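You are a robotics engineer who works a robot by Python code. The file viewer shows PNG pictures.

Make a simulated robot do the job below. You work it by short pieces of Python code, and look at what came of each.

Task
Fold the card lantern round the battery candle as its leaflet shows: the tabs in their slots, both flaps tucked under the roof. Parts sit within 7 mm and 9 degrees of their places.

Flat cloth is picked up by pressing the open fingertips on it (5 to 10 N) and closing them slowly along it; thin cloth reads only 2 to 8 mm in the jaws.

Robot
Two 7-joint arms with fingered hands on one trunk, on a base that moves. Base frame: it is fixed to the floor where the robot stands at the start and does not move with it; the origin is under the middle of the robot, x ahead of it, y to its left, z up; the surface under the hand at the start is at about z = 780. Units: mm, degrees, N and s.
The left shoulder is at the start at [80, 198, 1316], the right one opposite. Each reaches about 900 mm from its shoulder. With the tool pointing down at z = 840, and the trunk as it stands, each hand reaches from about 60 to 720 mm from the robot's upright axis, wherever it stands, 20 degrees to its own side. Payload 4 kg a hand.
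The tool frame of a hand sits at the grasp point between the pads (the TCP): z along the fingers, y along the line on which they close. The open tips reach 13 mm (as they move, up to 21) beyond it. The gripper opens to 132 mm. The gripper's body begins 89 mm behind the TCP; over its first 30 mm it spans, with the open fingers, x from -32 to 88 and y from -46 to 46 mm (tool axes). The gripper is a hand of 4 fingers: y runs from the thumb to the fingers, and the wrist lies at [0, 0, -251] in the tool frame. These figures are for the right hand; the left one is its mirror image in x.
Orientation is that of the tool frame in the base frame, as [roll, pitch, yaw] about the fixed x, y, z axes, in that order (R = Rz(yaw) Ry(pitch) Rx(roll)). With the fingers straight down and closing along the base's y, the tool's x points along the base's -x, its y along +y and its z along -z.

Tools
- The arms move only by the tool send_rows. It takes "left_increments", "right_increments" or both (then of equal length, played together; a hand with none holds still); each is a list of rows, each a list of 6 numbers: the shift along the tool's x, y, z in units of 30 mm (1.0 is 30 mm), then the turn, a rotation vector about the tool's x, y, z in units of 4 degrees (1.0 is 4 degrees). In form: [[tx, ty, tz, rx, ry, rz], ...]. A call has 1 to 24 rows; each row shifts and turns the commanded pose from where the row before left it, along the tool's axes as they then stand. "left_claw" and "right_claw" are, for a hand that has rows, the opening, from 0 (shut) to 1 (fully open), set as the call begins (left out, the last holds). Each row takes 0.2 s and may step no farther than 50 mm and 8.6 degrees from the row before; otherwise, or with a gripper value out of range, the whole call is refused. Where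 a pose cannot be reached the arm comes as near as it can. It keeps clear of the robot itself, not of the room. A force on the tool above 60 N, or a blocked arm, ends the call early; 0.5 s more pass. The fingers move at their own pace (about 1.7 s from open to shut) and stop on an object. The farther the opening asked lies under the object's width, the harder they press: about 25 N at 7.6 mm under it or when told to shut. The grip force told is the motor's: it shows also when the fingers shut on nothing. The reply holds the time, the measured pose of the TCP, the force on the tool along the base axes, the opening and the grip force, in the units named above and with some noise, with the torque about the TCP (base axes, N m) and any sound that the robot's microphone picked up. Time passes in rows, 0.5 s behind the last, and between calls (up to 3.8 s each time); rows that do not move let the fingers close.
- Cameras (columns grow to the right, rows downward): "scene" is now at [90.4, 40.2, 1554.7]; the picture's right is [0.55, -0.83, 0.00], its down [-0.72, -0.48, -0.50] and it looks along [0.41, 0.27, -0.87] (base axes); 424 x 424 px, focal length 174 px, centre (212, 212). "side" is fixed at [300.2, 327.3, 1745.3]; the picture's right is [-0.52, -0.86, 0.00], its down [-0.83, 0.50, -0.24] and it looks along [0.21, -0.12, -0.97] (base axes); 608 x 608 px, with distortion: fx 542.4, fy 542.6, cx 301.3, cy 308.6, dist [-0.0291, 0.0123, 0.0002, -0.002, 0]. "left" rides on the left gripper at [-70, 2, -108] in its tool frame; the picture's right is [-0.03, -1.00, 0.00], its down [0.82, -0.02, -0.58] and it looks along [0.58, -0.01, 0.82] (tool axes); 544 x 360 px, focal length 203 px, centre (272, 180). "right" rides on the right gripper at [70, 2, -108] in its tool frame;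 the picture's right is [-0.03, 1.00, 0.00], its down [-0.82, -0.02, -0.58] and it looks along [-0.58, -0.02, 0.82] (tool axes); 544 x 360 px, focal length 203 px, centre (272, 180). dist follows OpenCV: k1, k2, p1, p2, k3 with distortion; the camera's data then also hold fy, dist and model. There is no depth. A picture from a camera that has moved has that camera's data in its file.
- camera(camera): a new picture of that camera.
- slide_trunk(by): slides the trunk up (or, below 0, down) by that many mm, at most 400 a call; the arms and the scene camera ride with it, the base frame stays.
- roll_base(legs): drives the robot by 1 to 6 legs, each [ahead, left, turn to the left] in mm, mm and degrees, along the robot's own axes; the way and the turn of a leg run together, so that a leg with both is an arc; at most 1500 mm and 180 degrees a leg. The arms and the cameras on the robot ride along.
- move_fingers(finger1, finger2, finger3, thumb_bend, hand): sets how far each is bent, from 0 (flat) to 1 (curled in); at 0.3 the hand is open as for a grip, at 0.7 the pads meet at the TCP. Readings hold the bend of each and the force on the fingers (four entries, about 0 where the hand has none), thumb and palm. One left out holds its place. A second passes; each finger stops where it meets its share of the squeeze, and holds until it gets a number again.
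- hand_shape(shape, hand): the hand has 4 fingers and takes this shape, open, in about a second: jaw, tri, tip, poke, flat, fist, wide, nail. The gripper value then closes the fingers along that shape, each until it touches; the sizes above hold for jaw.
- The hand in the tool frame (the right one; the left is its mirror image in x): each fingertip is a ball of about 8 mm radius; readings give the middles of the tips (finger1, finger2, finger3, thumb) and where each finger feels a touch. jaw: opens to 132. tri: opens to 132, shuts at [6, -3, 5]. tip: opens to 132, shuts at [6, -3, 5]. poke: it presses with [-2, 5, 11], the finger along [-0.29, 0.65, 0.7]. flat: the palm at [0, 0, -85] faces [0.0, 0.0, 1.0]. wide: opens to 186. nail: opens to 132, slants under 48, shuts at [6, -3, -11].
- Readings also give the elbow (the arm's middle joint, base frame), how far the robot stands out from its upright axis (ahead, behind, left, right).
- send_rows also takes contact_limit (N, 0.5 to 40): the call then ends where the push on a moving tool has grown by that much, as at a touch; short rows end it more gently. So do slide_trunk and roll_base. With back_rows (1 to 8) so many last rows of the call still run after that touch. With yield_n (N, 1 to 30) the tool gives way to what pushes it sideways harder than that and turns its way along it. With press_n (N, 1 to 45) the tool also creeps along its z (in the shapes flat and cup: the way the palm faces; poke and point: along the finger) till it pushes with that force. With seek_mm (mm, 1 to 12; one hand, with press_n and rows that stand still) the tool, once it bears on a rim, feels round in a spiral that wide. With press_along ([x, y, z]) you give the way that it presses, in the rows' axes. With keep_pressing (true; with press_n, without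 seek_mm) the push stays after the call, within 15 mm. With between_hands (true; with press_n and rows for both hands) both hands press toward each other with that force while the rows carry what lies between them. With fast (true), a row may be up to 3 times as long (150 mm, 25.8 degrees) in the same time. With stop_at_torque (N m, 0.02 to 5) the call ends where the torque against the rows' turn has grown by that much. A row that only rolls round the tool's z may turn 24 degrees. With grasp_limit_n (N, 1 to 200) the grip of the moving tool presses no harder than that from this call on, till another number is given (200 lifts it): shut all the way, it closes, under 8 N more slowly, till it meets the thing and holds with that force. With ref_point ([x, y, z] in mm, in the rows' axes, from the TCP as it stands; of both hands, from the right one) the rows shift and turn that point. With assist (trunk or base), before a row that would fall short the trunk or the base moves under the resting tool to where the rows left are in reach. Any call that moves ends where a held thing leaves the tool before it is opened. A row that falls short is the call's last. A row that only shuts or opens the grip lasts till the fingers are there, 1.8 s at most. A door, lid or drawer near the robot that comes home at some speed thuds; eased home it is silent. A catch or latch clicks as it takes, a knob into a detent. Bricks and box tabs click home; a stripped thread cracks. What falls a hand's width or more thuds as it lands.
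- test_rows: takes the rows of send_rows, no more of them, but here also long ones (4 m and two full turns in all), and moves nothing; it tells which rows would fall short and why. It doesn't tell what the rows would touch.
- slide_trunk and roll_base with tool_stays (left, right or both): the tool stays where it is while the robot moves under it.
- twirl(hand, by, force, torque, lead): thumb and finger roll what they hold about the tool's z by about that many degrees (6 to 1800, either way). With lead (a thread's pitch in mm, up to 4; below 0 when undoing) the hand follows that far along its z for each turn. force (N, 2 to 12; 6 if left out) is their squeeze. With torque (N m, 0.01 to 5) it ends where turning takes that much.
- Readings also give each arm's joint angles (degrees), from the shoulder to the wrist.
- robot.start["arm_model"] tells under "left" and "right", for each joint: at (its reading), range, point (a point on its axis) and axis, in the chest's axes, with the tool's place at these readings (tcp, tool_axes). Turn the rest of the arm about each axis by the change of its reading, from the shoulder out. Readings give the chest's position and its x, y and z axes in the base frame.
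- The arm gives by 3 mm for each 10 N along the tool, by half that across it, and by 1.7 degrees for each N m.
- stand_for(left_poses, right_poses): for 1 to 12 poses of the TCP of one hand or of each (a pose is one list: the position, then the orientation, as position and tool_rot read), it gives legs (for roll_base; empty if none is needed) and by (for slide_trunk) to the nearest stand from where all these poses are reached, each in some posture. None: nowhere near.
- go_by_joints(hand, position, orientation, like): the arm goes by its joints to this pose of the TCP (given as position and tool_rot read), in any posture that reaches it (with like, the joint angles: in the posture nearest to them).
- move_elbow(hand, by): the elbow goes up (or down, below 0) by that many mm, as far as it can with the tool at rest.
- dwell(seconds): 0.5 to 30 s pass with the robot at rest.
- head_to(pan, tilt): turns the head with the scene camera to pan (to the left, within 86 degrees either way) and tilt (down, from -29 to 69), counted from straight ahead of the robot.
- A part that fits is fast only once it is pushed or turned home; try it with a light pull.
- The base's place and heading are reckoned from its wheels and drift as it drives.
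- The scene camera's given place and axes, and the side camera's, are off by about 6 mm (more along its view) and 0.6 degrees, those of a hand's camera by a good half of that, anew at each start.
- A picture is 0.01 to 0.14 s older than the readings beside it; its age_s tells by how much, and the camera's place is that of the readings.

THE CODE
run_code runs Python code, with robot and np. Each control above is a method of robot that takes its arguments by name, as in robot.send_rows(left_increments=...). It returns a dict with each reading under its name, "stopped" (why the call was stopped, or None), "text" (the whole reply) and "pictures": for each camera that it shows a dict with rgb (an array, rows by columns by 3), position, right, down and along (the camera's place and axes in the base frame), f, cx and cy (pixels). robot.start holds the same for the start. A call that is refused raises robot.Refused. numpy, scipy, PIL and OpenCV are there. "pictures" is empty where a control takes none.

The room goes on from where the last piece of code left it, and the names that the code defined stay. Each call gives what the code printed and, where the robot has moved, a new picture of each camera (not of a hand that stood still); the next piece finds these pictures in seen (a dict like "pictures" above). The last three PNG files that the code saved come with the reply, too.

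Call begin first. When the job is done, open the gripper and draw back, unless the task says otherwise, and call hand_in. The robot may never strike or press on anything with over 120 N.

Request:
begin()

```text
The code runs in /workdir/runs/start0.
clock: 0.0
left_position: [402.0, 472.4, 1005.1]
left_tool_rot: [179.9, 0.0, -180.0]
left_force: [0.2, -0.3, -0.1]
left_torque: [-0.02, 0.0, 0.0]
left_gripper_width: 131.9
left_finger_force: 0.1
left_shape: jaw
left_bend: [0.3, 0.3, 0.3, 0.3]
left_finger forces: [0.0, 0.1, 0.1, 0.1, 0.1, 0.0]
left_fingertips: [[-17.8, 74.2, 4.7], [17.9, 74.2, 5.1], [18.2, -73.7, 4.9], [-18.5, -74.4, 4.7]]
left_joint angles: [40.5, -15.0, 95.3, 34.8, 65.0, -153.8, 114.5]
left_elbow: [173.0, 283.0, 1162.4]
right_position: [385.6, 47.1, 978.0]
right_tool_rot: [-180.0, 0.0, -179.9]
right_force: [0.3, 0.8, -0.5]
right_torque: [0.0, -0.02, 0.0]
right_gripper_width: 132.0
right_finger_force: 0.1
right_shape: jaw
right_bend: [0.3, 0.3, 0.3, 0.3]
right_finger forces: [0.1, 0.1, 0.0, 0.1, 0.0, 0.1]
right_fingertips: [[18.3, 74.3, 5.4], [-17.6, 74.2, 5.1], [-17.9, -74.0, 5.3], [17.9, -73.7, 4.7]]
right_joint angles: [-38.6, -22.1, 85.8, 54.4, 105.8, 163.9, 54.4]
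right_elbow: [160.1, -132.0, 1118.3]
trunk travel left (down, up): [-725.0, 115.0]
robot x, y, heading: [-0.8, -0.6, -0.1]
stands out: [496.0, 275.0, 555.0, 317.0]
chest position: [1.8, 2.0, 1315.5]
chest axes: [[1.0, 0.0, -0.0016], [0.0, 1.0, -0.0012], [0.0016, 0.0012, 1.0]]
head pan, tilt: [33.5, 60.1]
at 0 s; pictures: scene, right, left, side
```

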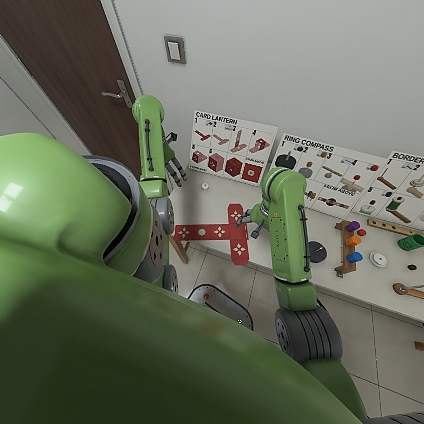

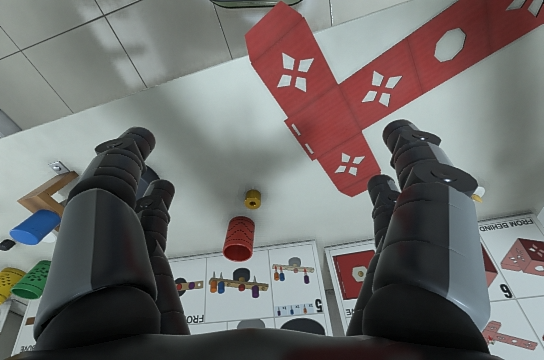

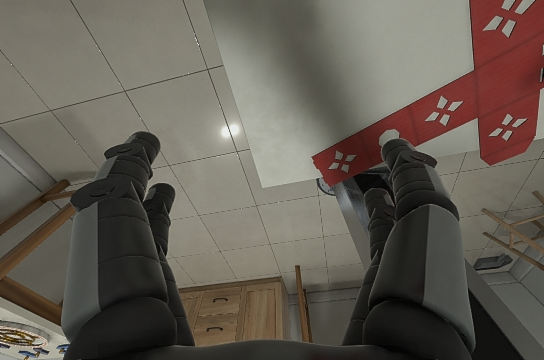

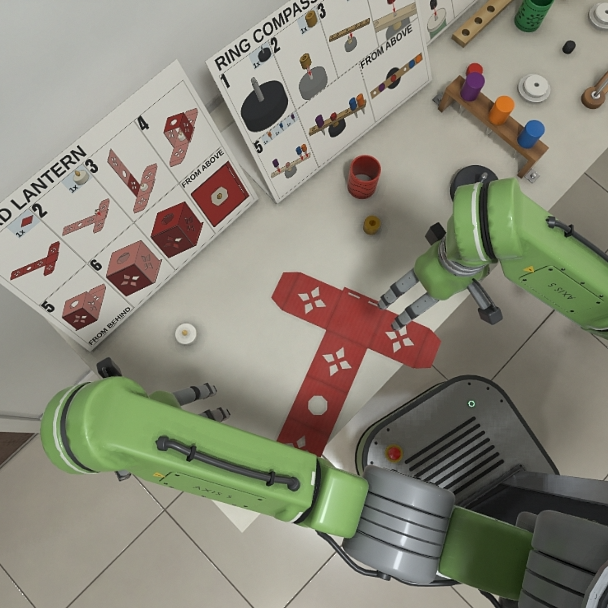

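```python
from PIL import Image
import cv2, os
print(os.getcwd())
st=robot.start
print(st.keys())
for k,p in st['pictures'].items():
    print(k,{a:b for a,b in p.items() if a!='rgb'}, p['rgb'].shape)
print(st['arm_model'])
def crop(p,box,s,name):
    im=Image.fromarray(p['rgb'] if isinstance(p,dict) else p).crop(box)
    im=im.resize((int(im.width*s),int(im.height*s)),Image.BICUBIC); im.save(name)
crop(st['pictures']['side'],(0,50,280,370),4,'a.png')
crop(st['pictures']['side'],(230,250,470,480),4,'b.png')
crop(st['pictures']['scene'],(160,100,300,280),6,'c.png')
```

```text
/workdir/runs/start0
dict_keys(['stopped', 'text', 'clock', 'left_position', 'left_tool_rot', 'left_force', 'left_torque', 'left_gripper_width', 'left_finger_force', 'left_shape', 'left_bend', 'left_finger forces', 'left_fingertips', 'left_joint angles', 'left_elbow', 'right_position', 'right_tool_rot', 'right_force', 'right_torque', 'right_gripper_width', 'right_finger_force', 'right_shape', 'right_bend', 'right_finger forces', 'right_fingertips', 'right_joint angles', 'right_elbow', 'trunk travel left (down, up)', 'robot x, y, heading', 'stands out', 'chest position', 'chest axes', 'head pan, tilt', 'pictures', 'arm_model'])
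scene {'position': array([  90.4,   40.2, 1554.7]), 'right': array([ 5.521e-01, -8.337e-01,  1.000e-04]), 'down': array([-0.7237, -0.4793, -0.4965]), 'along': array([ 0.4141,  0.2741, -0.868 ]), 'f': 173.8, 'cx': 212.0, 'cy': 212.0, 'age_s': 0.027} (424, 424, 3)
right {'position': array([ 316.7,   48.1, 1083.9]), 'right': array([2.560e-02, 9.997e-01, 6.000e-04]), 'down': array([ 0.8152, -0.0212,  0.5787]), 'along': array([ 0.5785, -0.0144, -0.8156]), 'f': 203.1, 'cx': 272.0, 'cy': 180.0, 'age_s': 0.047} (360, 544, 3)
left {'position': array([ 470.2,  473.5, 1111.1]), 'right': array([ 0.0258, -0.9997, -0.0012]), 'down': array([-0.8152, -0.0218,  0.5788]), 'along': array([-0.5786, -0.0139, -0.8155]), 'f': 203.1, 'cx': 272.0, 'cy': 180.0, 'age_s': 0.039} (360, 544, 3)
side {'position': array([ 300.2,  327.3, 1745.3]), 'right': array([-0.5153, -0.857 ,  0.    ]), 'down': array([-0.8315,  0.5   , -0.2421]), 'along': array([ 0.2074, -0.1247, -0.9703]), 'f': 542.4, 'cx': 301.3, 'cy': 308.6, 'fy': 542.6, 'dist': array([-0.0291,  0.0123,  0.0002, -0.002 ,  0.    ]), 'model': 'radial', 'age_s': 0.095} (608, 608, 3)
{'left': {'at': [40.51, -14.97, 95.29, 34.77, 65.02, -153.8, 114.51], 'range': [[-107.0, 107.0], [-66.0, 124.0], [-26.0, 95.0], [2.0, 147.0], [-164.0, 164.0], [-164.0, 164.0], [-172.0, 172.0]], 'point': [[77.8, 195.8, 100.5], [77.9, 195.9, 0.5], [45.2, 167.9, -161.8], [175.7, 279.4, -154.2], [254.5, 346.8, -145.3], [397.2, 468.7, -56.9], [397.4, 468.9, -126.9]], 'axis': [[-0.0016, -0.0012, 1.0], [0.6496, -0.7603, 0.0001], [0.6496, -0.7603, 0.0001], [0.6496, -0.7603, 0.0001], [-0.6879, -0.5878, -0.4257], [-0.3607, -0.789, 0.4974], [-0.0024, -0.0024, 1.0]], 'slides': [False, False, False, False, False, False, False], 'tcp': [397.8, 469.3, -308.3], 'tool_axes': [[-1.0, 0.0003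, -0.0024], [0.0003, 1.0, 0.0024], [0.0024, 0.0024, -1.0]]}, 'right': {'at': [-38.61, -22.13, 85.82, 54.4, 105.79, 163.89, 54.41], 'range': [[-107.0, 107.0], [-66.0, 124.0], [-26.0, 95.0], [2.0, 147.0], [-164.0, 164.0], [-164.0, 164.0], [-172.0, 172.0]], 'point': [[77.8, -199.2, 100.1], [77.9, -199.1, 0.0], [28.7, -238.4, -155.7], [158.9, -134.4, -197.5], [239.5, -70.1, -183.1], [382.3, 44.0, -85.0], [382.5, 44.1, -155.0]], 'axis': [[0.0016, 0.0012, -1.0], [0.624, -0.7814, 0.0], [0.624, -0.7814, 0.0], [0.624, -0.7814, 0.0], [0.6885, 0.5499, 0.4728], [0.5052, 0.705, -0.4978], [0.0023, 0.0017, -1.0]], 'slides': [False, False, False, False, False, False, False], 'tcp': [382.9, 44.4, -336.3], 'tool_axes': [[-1.0, 0.0001, -0.0023], [0.0001, 1.0, 0.0017], [0.0023, 0.0017, -1.0]]}}
at 0 s; pictures: a.png, b.png, c.png
```

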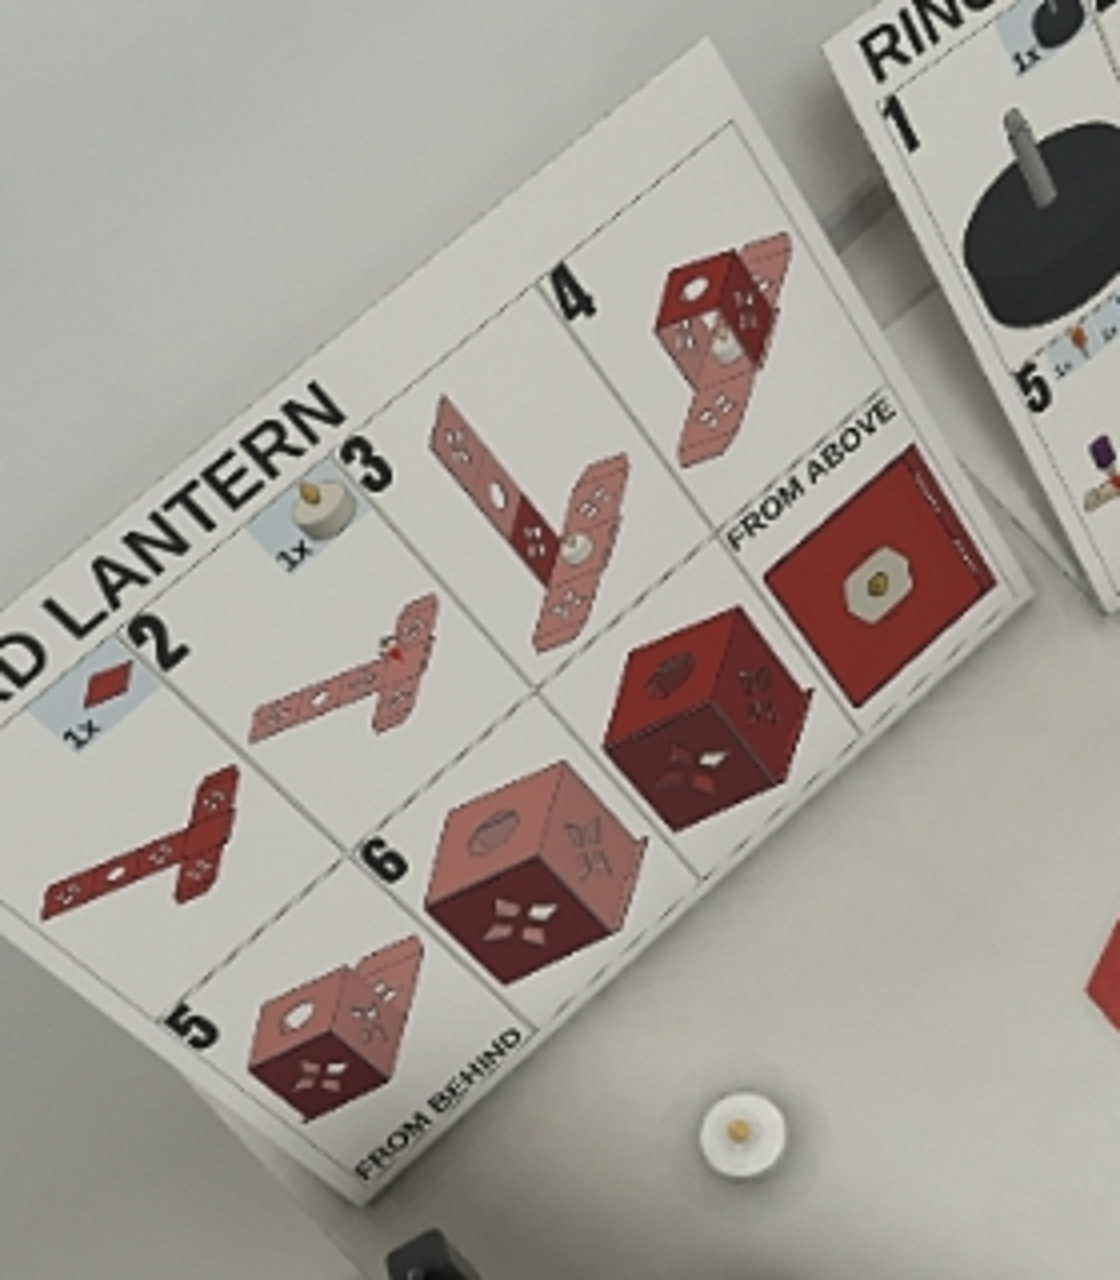

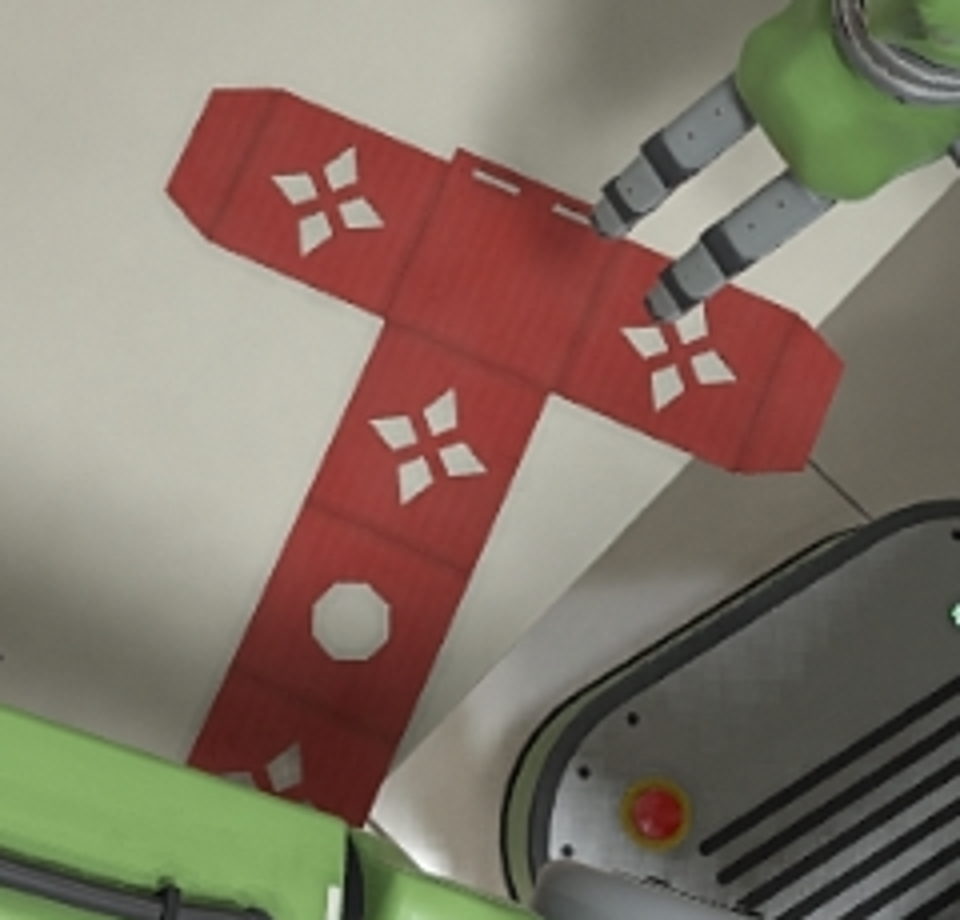

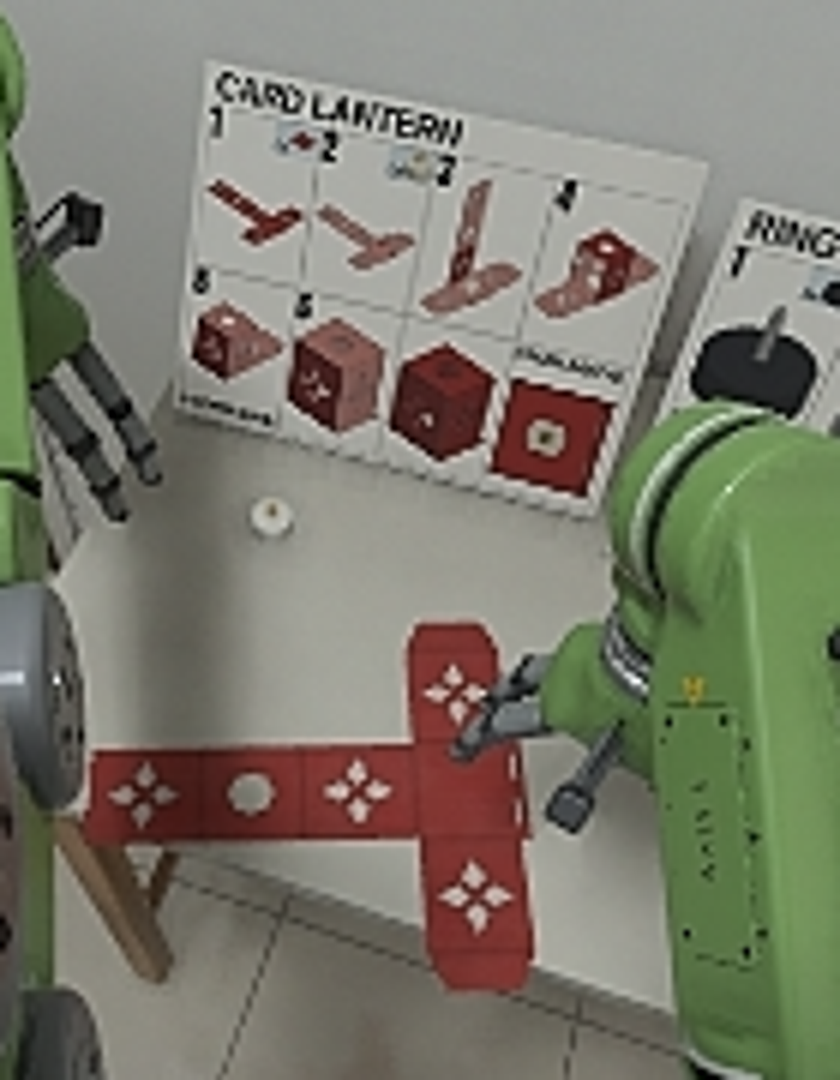

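```python
from scipy.spatial.transform import Rotation as Rot
from PIL import ImageDraw
np.set_printoptions(precision=2,suppress=True,linewidth=150)
def Rm(rpy): return Rot.from_euler('xyz',rpy,degrees=True).as_matrix()
def rpy(R): return Rot.from_matrix(R).as_euler('xyz',degrees=True)
def proj(p,X):
    X=np.asarray(X,float); d=X-p['position']
    x=d@p['right'];y=d@p['down'];z=d@p['along']
    x=x/z;y=y/z
    if 'dist' in p:
        k1,k2,p1,p2,k3=p['dist']; r2=x*x+y*y
        f=1+k1*r2+k2*r2*r2+k3*r2**3
        x,y=x*f+2*p1*x*y+p2*(r2+2*x*x), y*f+p1*(r2+2*y*y)+2*p2*x*y
    return np.stack([p['cx']+p['f']*x,p['cy']+p.get('fy',p['f'])*y],-1)
def ray(p,uv):
    x=(uv[0]-p['cx'])/p['f'];y=(uv[1]-p['cy'])/p.get('fy',p['f'])
    if 'dist' in p:
        x,y=cv2.undistortPoints(np.array([[[x,y]]],float),np.eye(3),np.array(p['dist']))[0,0]
    d=x*p['right']+y*p['down']+p['along']; return d/np.linalg.norm(d)
def onz(p,uv,z):
    d=ray(p,uv); return p['position']+d*(z-p['position'][2])/d[2]
def ortho(p,x0,x1,y0,y1,z,s,name=None,grid=50):
    # up = +x, left = +y
    H=int((x1-x0)*s);W=int((y1-y0)*s)
    xs=x1-(np.arange(H)+.5)/s; ys=y1-(np.arange(W)+.5)/s
    X=np.stack([np.repeat(xs[:,None],W,1),np.repeat(ys[None],H,0),np.full((H,W),z)],-1)
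    uv=proj(p,X).astype(np.float32)-0.5
    im=cv2.remap(p['rgb'],uv[...,0],uv[...,1],cv2.INTER_CUBIC)
    im=Image.fromarray(im); d=ImageDraw.Draw(im)
    if grid:
        for x in range(int(np.ceil(x0/grid))*grid,int(x1),grid):
            d.line([(0,(x1-x)*s),(W,(x1-x)*s)],fill=(0,160,255)); d.text((2,(x1-x)*s),str(x),fill=(0,0,255))
        for y in range(int(np.ceil(y0/grid))*grid,int(y1),grid):
            d.line([((y1-y)*s,0),((y1-y)*s,H)],fill=(0,160,255)); d.text(((y1-y)*s+2,2),str(y),fill=(0,0,255))
    if name: im.save(name)
    return im
ortho(st['pictures']['side'],100,750,-100,650,780,1.6,'a.png')
ortho(st['pictures']['scene'],100,750,-100,650,780,1.6,'b.png')
ortho(st['pictures']['right'],100,750,-100,650,780,1.6,'c.png')
```

```text
at 0 s; pictures: a.png, b.png, c.png
```

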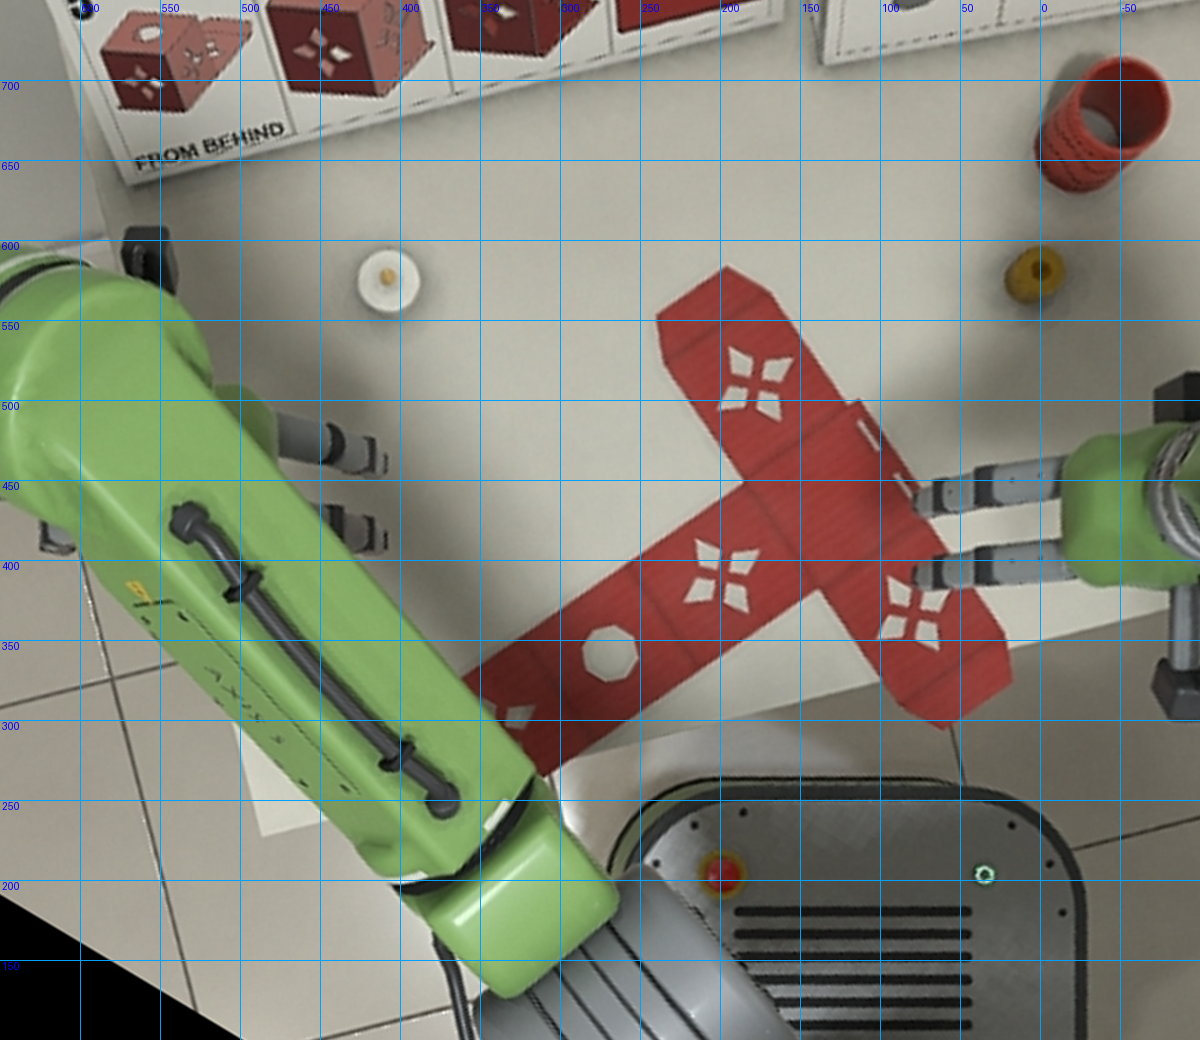

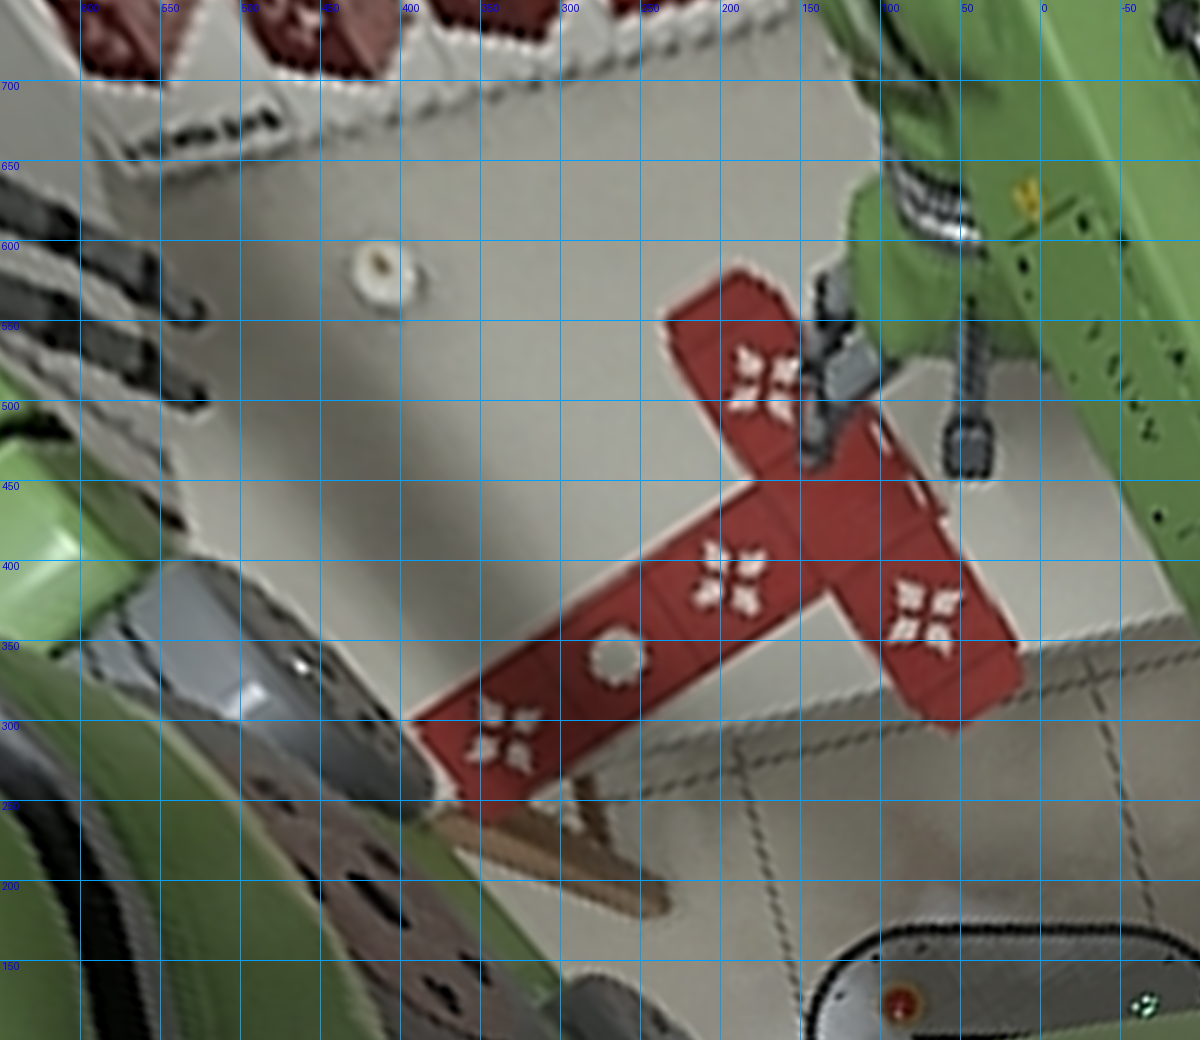

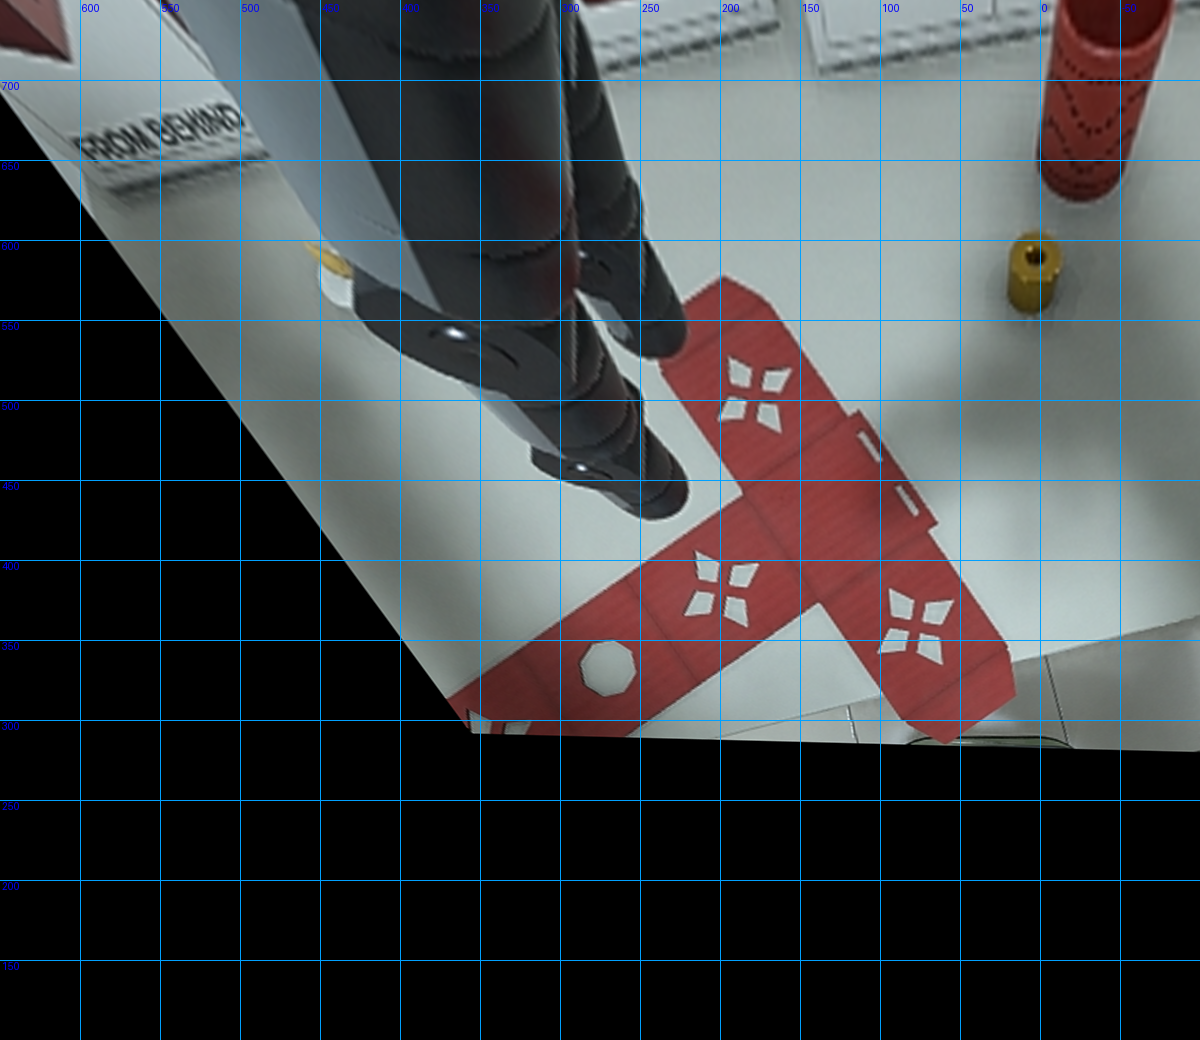

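```python
import time
S={'last':st}
CMD={}
def upd(r):
    S['last']=r
    return r
def meas(h,r=None):
    r=r or S['last']
    return np.array(r[h+'_position'],float),Rm(r[h+'_tool_rot'])
def sync(h=None):
    for k in ([h] if h else ['left','right']): CMD[k]=meas(k)
sync()
def interp(p0,R0,p1,R1,step=25,rstep=6,n=None):
    rv=Rot.from_matrix(R0.T@R1).as_rotvec()
    if n is None: n=max(1,int(np.ceil(max(np.linalg.norm(p1-p0)/step,np.degrees(np.linalg.norm(rv))/rstep))))
    return [(p0+(p1-p0)*i/n,R0@Rot.from_rotvec(rv*i/n).as_matrix()) for i in range(1,n+1)]
def torows(p,R,poses):
    rows=[]
    for q,Q in poses:
        t=R.T@(q-p)/30; r=np.degrees(Rot.from_matrix(R.T@Q).as_rotvec())/4
        rows.append([float(v) for v in list(t)+list(r)]); p,R=q,Q
    return rows
def show(r,hs=('left','right')):
    s='t=%.1f stopped=%s'%(r['clock'],r['stopped'])
    for h in hs:
        s+='\n %s p=%s rot=%s F=%s T=%s w=%s gf=%s ff=%s q=%s'%(h,r[h+'_position'],r[h+'_tool_rot'],r[h+'_force'],r[h+'_torque'],r[h+'_gripper_width'],r[h+'_finger_force'],r[h+'_finger forces'],r[h+'_joint angles'])
    for k in r:
        if 'sound' in k or 'heard' in k: s+='\n %s %s'%(k,r[k])
    print(s)
def play(h,poses,claw=None,quiet=False,**kw):
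    r=None
    for i in range(0,len(poses),24):
        ch=poses[i:i+24]
        a={h+'_increments':torows(*CMD[h],ch)}
        if claw is not None: a[h+'_claw']=claw
        r=upd(robot.send_rows(**a,**kw))
        if r['stopped'] or kw.get('press_n') or kw.get('yield_n'):
            sync(h)
            if r['stopped']: break
        else: CMD[h]=ch[-1]
    if not quiet: show(r,(h,))
    return r
def go(h,p=None,R=None,step=25,rstep=6,n=None,hold=0,**kw):
    p0,R0=CMD[h]
    p=p0 if p is None else np.array(p,float); R=R0 if R is None else R
    ps=interp(p0,R0,p,R,step,rstep,n); ps+= [ps[-1]]*hold
    return play(h,ps,**kw)
def test(h,poses,p0=None):
    r=robot.test_rows(**{h+'_increments':torows(*CMD[h],poses)})
    print(r['text'][:900]); return r
def frame(z,y):
    z=np.array(z,float); z/=np.linalg.norm(z); y=np.array(y,float); y-=z*(y@z); y/=np.linalg.norm(y)
    return np.stack([np.cross(y,z),y,z],1)
def Rz(a): return Rot.from_euler('z',a,degrees=True).as_matrix()
def Rax(ax,a): 
    ax=np.array(ax,float); return Rot.from_rotvec(ax/np.linalg.norm(ax)*np.radians(a)).as_matrix()
def pic(c):
    r=robot.camera(camera=c); return r['pictures'][c]
p0,R0=CMD['left']
test('left',[(p0,Rz(-90)@R0),(p0,Rz(-170)@R0)])
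test('left',[(p0,Rz(90)@R0),(p0,Rz(170)@R0)])
print(st['text'])
```

```text
every row is in reach
left fingertips at the last pose, as now bent (base frame): [[395.0, 395.0, 1001.0], [430.0, 401.0, 1001.0], [405.0, 547.0, 1000.0], [369.0, 540.0, 1000.0]]
left hand would fall short: row 1, 2 (row 1: joint 3, 7 at its end (1 is at the shoulder); short by 1.0 mm and 32.0 degrees; another posture of the arm reaches the last pose; with assist the robot looks for a place from which the rows are in reach)
left fingertips at the last pose, as now bent (base frame): [[369.0, 401.0, 1001.0], [405.0, 395.0, 1001.0], [431.0, 540.0, 1000.0], [395.0, 547.0, 1000.0]]
clock: 0.0
left_position: [402.0, 472.4, 1005.1]
left_tool_rot: [179.9, 0.0, -180.0]
left_force: [0.2, -0.3, -0.1]
left_torque: [-0.02, 0.0, 0.0]
left_gripper_width: 131.9
left_finger_force: 0.1
left_shape: jaw
left_bend: [0.3, 0.3, 0.3, 0.3]
left_finger forces: [0.0, 0.1, 0.1, 0.1, 0.1, 0.0]
left_fingertips: [[-17.8, 74.2, 4.7], [17.9, 74.2, 5.1], [18.2, -73.7, 4.9], [-18.5, -74.4, 4.7]]
left_joint angles: [40.5, -15.0, 95.3, 34.8, 65.0, -153.8, 114.5]
left_elbow: [173.0, 283.0, 1162.4]
right_position: [385.6, 47.1, 978.0]
right_tool_rot: [-180.0, 0.0, -179.9]
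right_force: [0.3, 0.8, -0.5]
right_torque: [0.0, -0.02, 0.0]
right_gripper_width: 132.0
right_finger_force: 0.1
right_shape: jaw
right_bend: [0.3, 0.3, 0.3, 0.3]
right_finger forces: [0.1, 0.1, 0.0, 0.1, 0.0, 0.1]
right_fingertips: [[18.3, 74.3, 5.4], [-17.6, 74.2, 5.1], [-17.9, -74.0, 5.3], [17.9, -73.7, 4.7]]
right_joint angles: [-38.6, -22.1, 85.8, 54.4, 105.8, 163.9, 54.4]
right_elbow: [160.1, -132.0, 1118.3]
trunk travel left (down, up): [-725.0, 115.0]
robot x, y, heading: [-0.8, -0.6, -0.1]
stands out: [496.0, 275.0, 555.0, 317.0]
chest position: [1.8, 2.0, 1315.5]
chest axes: [[1.0, 0.0, -0.0016], [0.0, 1.0, -0.0012], [0.0016, 0.0012, 1.0]]
head pan, tilt: [33.5, 60.1]
at 0 s; pictures: scene, side
```

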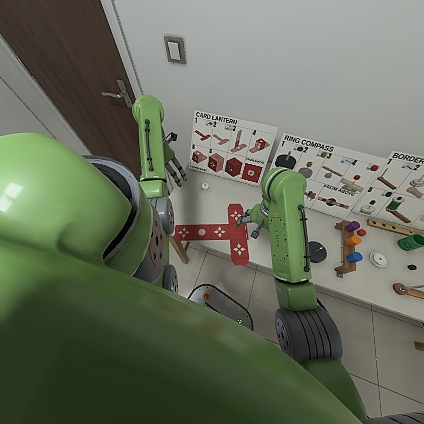

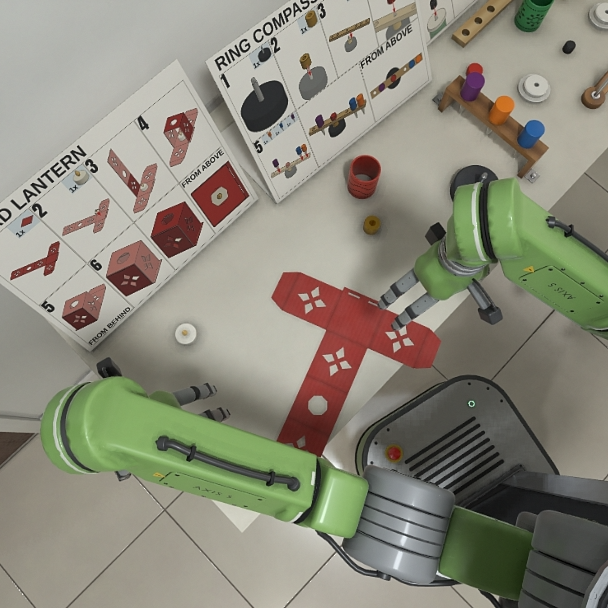

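```python
p0,R0=CMD['left']
go('left',[430,400,1000],Rz(-85)@R0)
go('left',[470,330,1000],Rz(-166)@R0)
R1=Rz(14)@Rax([0,1,0],-20)@Rm([180,0,0])
test('left',[(np.array([560,335,960.]),R1)])
go('left',[560,335,960],R1)
p=pic('left'); crop(p,(0,0,544,360),2.5,'a.png')
```

```text
t=4.0 stopped=None
 left p=[428.0, 399.3, 1000.8] rot=[179.9, 0.1, 94.9] F=[-0.1, -0.4, -0.5] T=[-0.04, 0.01, -0.03] w=131.9 gf=0.0 ff=[0.0, 0.0, 0.1, 0.0, 0.1, 0.0] q=[30.1, -19.9, 93.3, 45.0, 75.4, -165.0, 50.1]
t=7.3 stopped=None
 left p=[468.5, 327.3, 1001.7] rot=[179.9, 0.4, 13.5] F=[0.3, 1.0, 0.4] T=[-0.01, 0.01, -0.01] w=131.9 gf=0.0 ff=[0.1, 0.1, 0.1, 0.1, 0.1, 0.0] q=[18.6, -17.3, 91.9, 43.5, 75.4, -165.1, -19.6]
every row is in reach
left fingertips at the last pose, as now bent (base frame): [[560.0, 257.0, 951.0], [593.0, 266.0, 963.0], [558.0, 409.0, 963.0], [525.0, 401.0, 950.0]]
t=8.5 stopped=None
 left p=[558.0, 334.0, 962.2] rot=[179.9, -19.8, 13.8] F=[0.5, 0.6, 0.1] T=[0.0, 0.0, -0.05] w=131.9 gf=0.1 ff=[0.0, 0.0, 0.0, 0.1, 0.1, 0.0] q=[16.4, -9.9, 65.0, 65.9, 45.6, -126.2, -47.6]
at 9 s; pictures: scene, left, side, a.png
```

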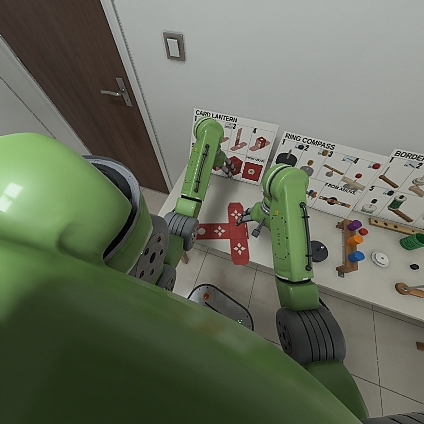

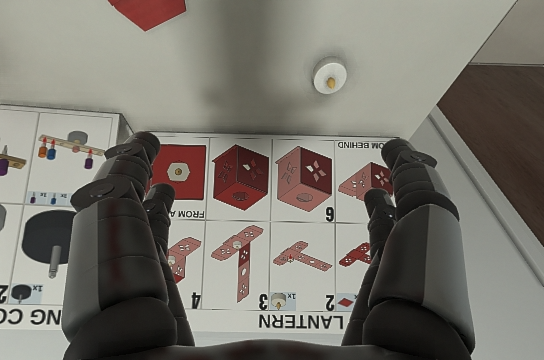

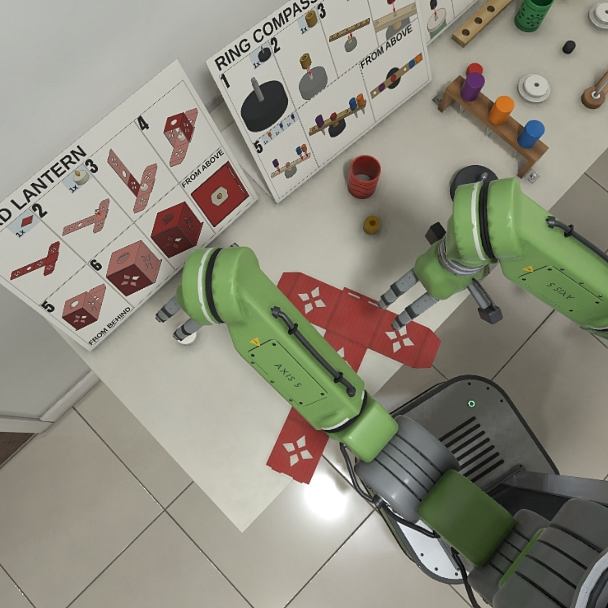

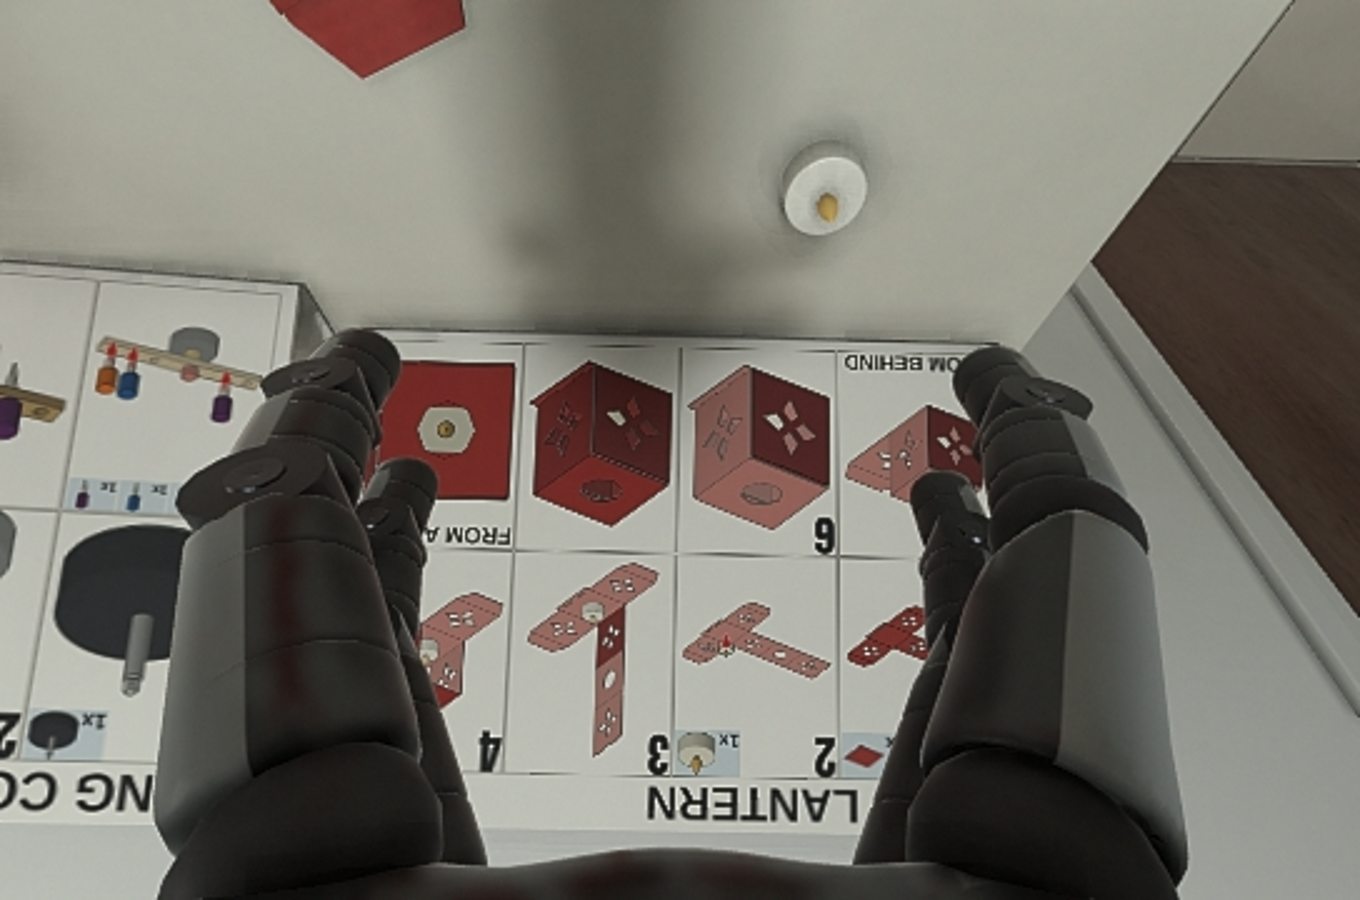

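```python
def tri(*obs):
    A=np.zeros((3,3));b=np.zeros(3)
    for p,uv in obs:
        d=ray(p,uv);M=np.eye(3)-np.outer(d,d);A+=M;b+=M@p['position']
    X=np.linalg.solve(A,b)
    return X,[float(np.linalg.norm(proj(p,X)-uv)) for p,uv in obs]
sp=st['pictures']
print(tri((sp['side'],(177.5,59.5)),(sp['scene'],(278,127))))
print(tri((sp['side'],(258,199)),(sp['scene'],(259.5,187))))
print(tri((sp['side'],(91,351)),(sp['scene'],(189,169)),(p,(402,137))))
crop(seen['side'],(240,400,350,510),8,'a.png')
```

```text
(array([ 877.09,  196.42, 1049.84]), [1.515745004181679, 0.5514278704448367])
(array([744.9 , 156.88, 770.23]), [2.481514485576592, 0.9056085137875068])
(array([628.29, 565.09, 788.23]), [1.938939325500297, 1.0931907571378379, 3.6108740716866596])
at 9 s; pictures: a.png
```

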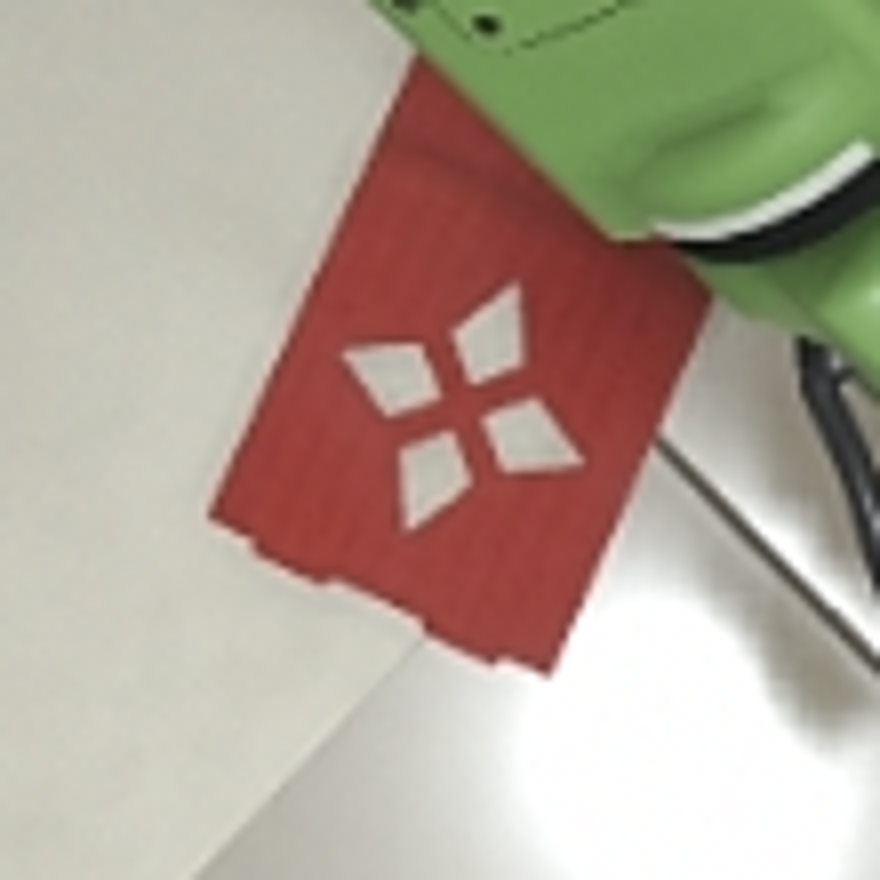

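```python
upd(robot.hand_shape(shape='wide',hand='left'))
A=np.array([742,158,780.]);B=np.array([632,567,780.]);T=np.array([877,196,1050.])
lu=(A-B)/np.linalg.norm(A-B); lw=(T-A); lw-=lu*(lw@lu); LH=np.linalg.norm(lw); lw/=LH; ln=np.cross(lu,lw)
print(ln,LH,np.linalg.norm(A-B))
R1=Rz(14)@Rax([0,1,0],-27)@Rm([180,0,0])
def leafview(p,u0,u1,w0,w1,s):
    us=u0+(np.arange(int((u1-u0)*s))+.5)/s; ws=w1-(np.arange(int((w1-w0)*s))+.5)/s
    X=B+us[None,:,None]*lu+ws[:,None,None]*lw
    uv=proj(p,X).astype(np.float32)-.5
    return cv2.remap(p['rgb'],uv[...,0],uv[...,1],cv2.INTER_CUBIC)
ims=[]
for k,(u,w) in enumerate([(310,170),(150,170),(110,90)]):
    c=B+lu*u+lw*w+ln*200
    tcp=c-R1@np.array([-70,2,-108.])
    print(tcp)
    r=go('left',tcp,R1,contact_limit=5) if k==0 else go('left',tcp,R1)
    p=pic('left'); ims.append(p)
    Image.fromarray(leafview(p,u-130,u+130,w-100,w+110,5)).save('abc'[k]+'.png')
```

```text
[-0.86 -0.23  0.46] 304.2471535843967 423.5339419692358
[724.39 270.78 958.6 ]
t=16.9 stopped=None
 left p=[721.2, 268.3, 960.5] rot=[179.8, -26.8, 14.1] F=[0.3, -0.3, -0.8] T=[0.01, -0.01, -0.01] w=184.8 gf=0.1 ff=[0.0, 0.0, 0.0, 0.0, 0.0, 0.1] q=[4.8, 22.2, 43.1, 45.2, 27.2, -101.0, -50.1]
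[682.84 425.29 958.6 ]
t=18.9 stopped=None
 left p=[678.1, 423.9, 960.1] rot=[179.7, -26.9, 14.1] F=[1.0, -0.9, -0.3] T=[-0.01, 0.01, 0.0] w=184.8 gf=0.1 ff=[0.1, 0.0, 0.0, 0.0, 0.0, 0.1] q=[22.2, 20.3, 44.8, 45.0, 35.0, -100.3, -66.9]
[636.84 454.34 887.61]
t=20.2 stopped=None
 left p=[634.0, 453.7, 888.7] rot=[179.7, -26.9, 14.1] F=[0.0, 0.4, -0.2] T=[-0.01, -0.04, 0.0] w=184.8 gf=0.0 ff=[0.1, 0.0, 0.0, 0.0, 0.0, 0.0] q=[27.4, 12.0, 42.1, 49.6, 34.1, -92.6, -75.8]
at 20 s; pictures: scene, left, side, a.png, b.png, c.png
```

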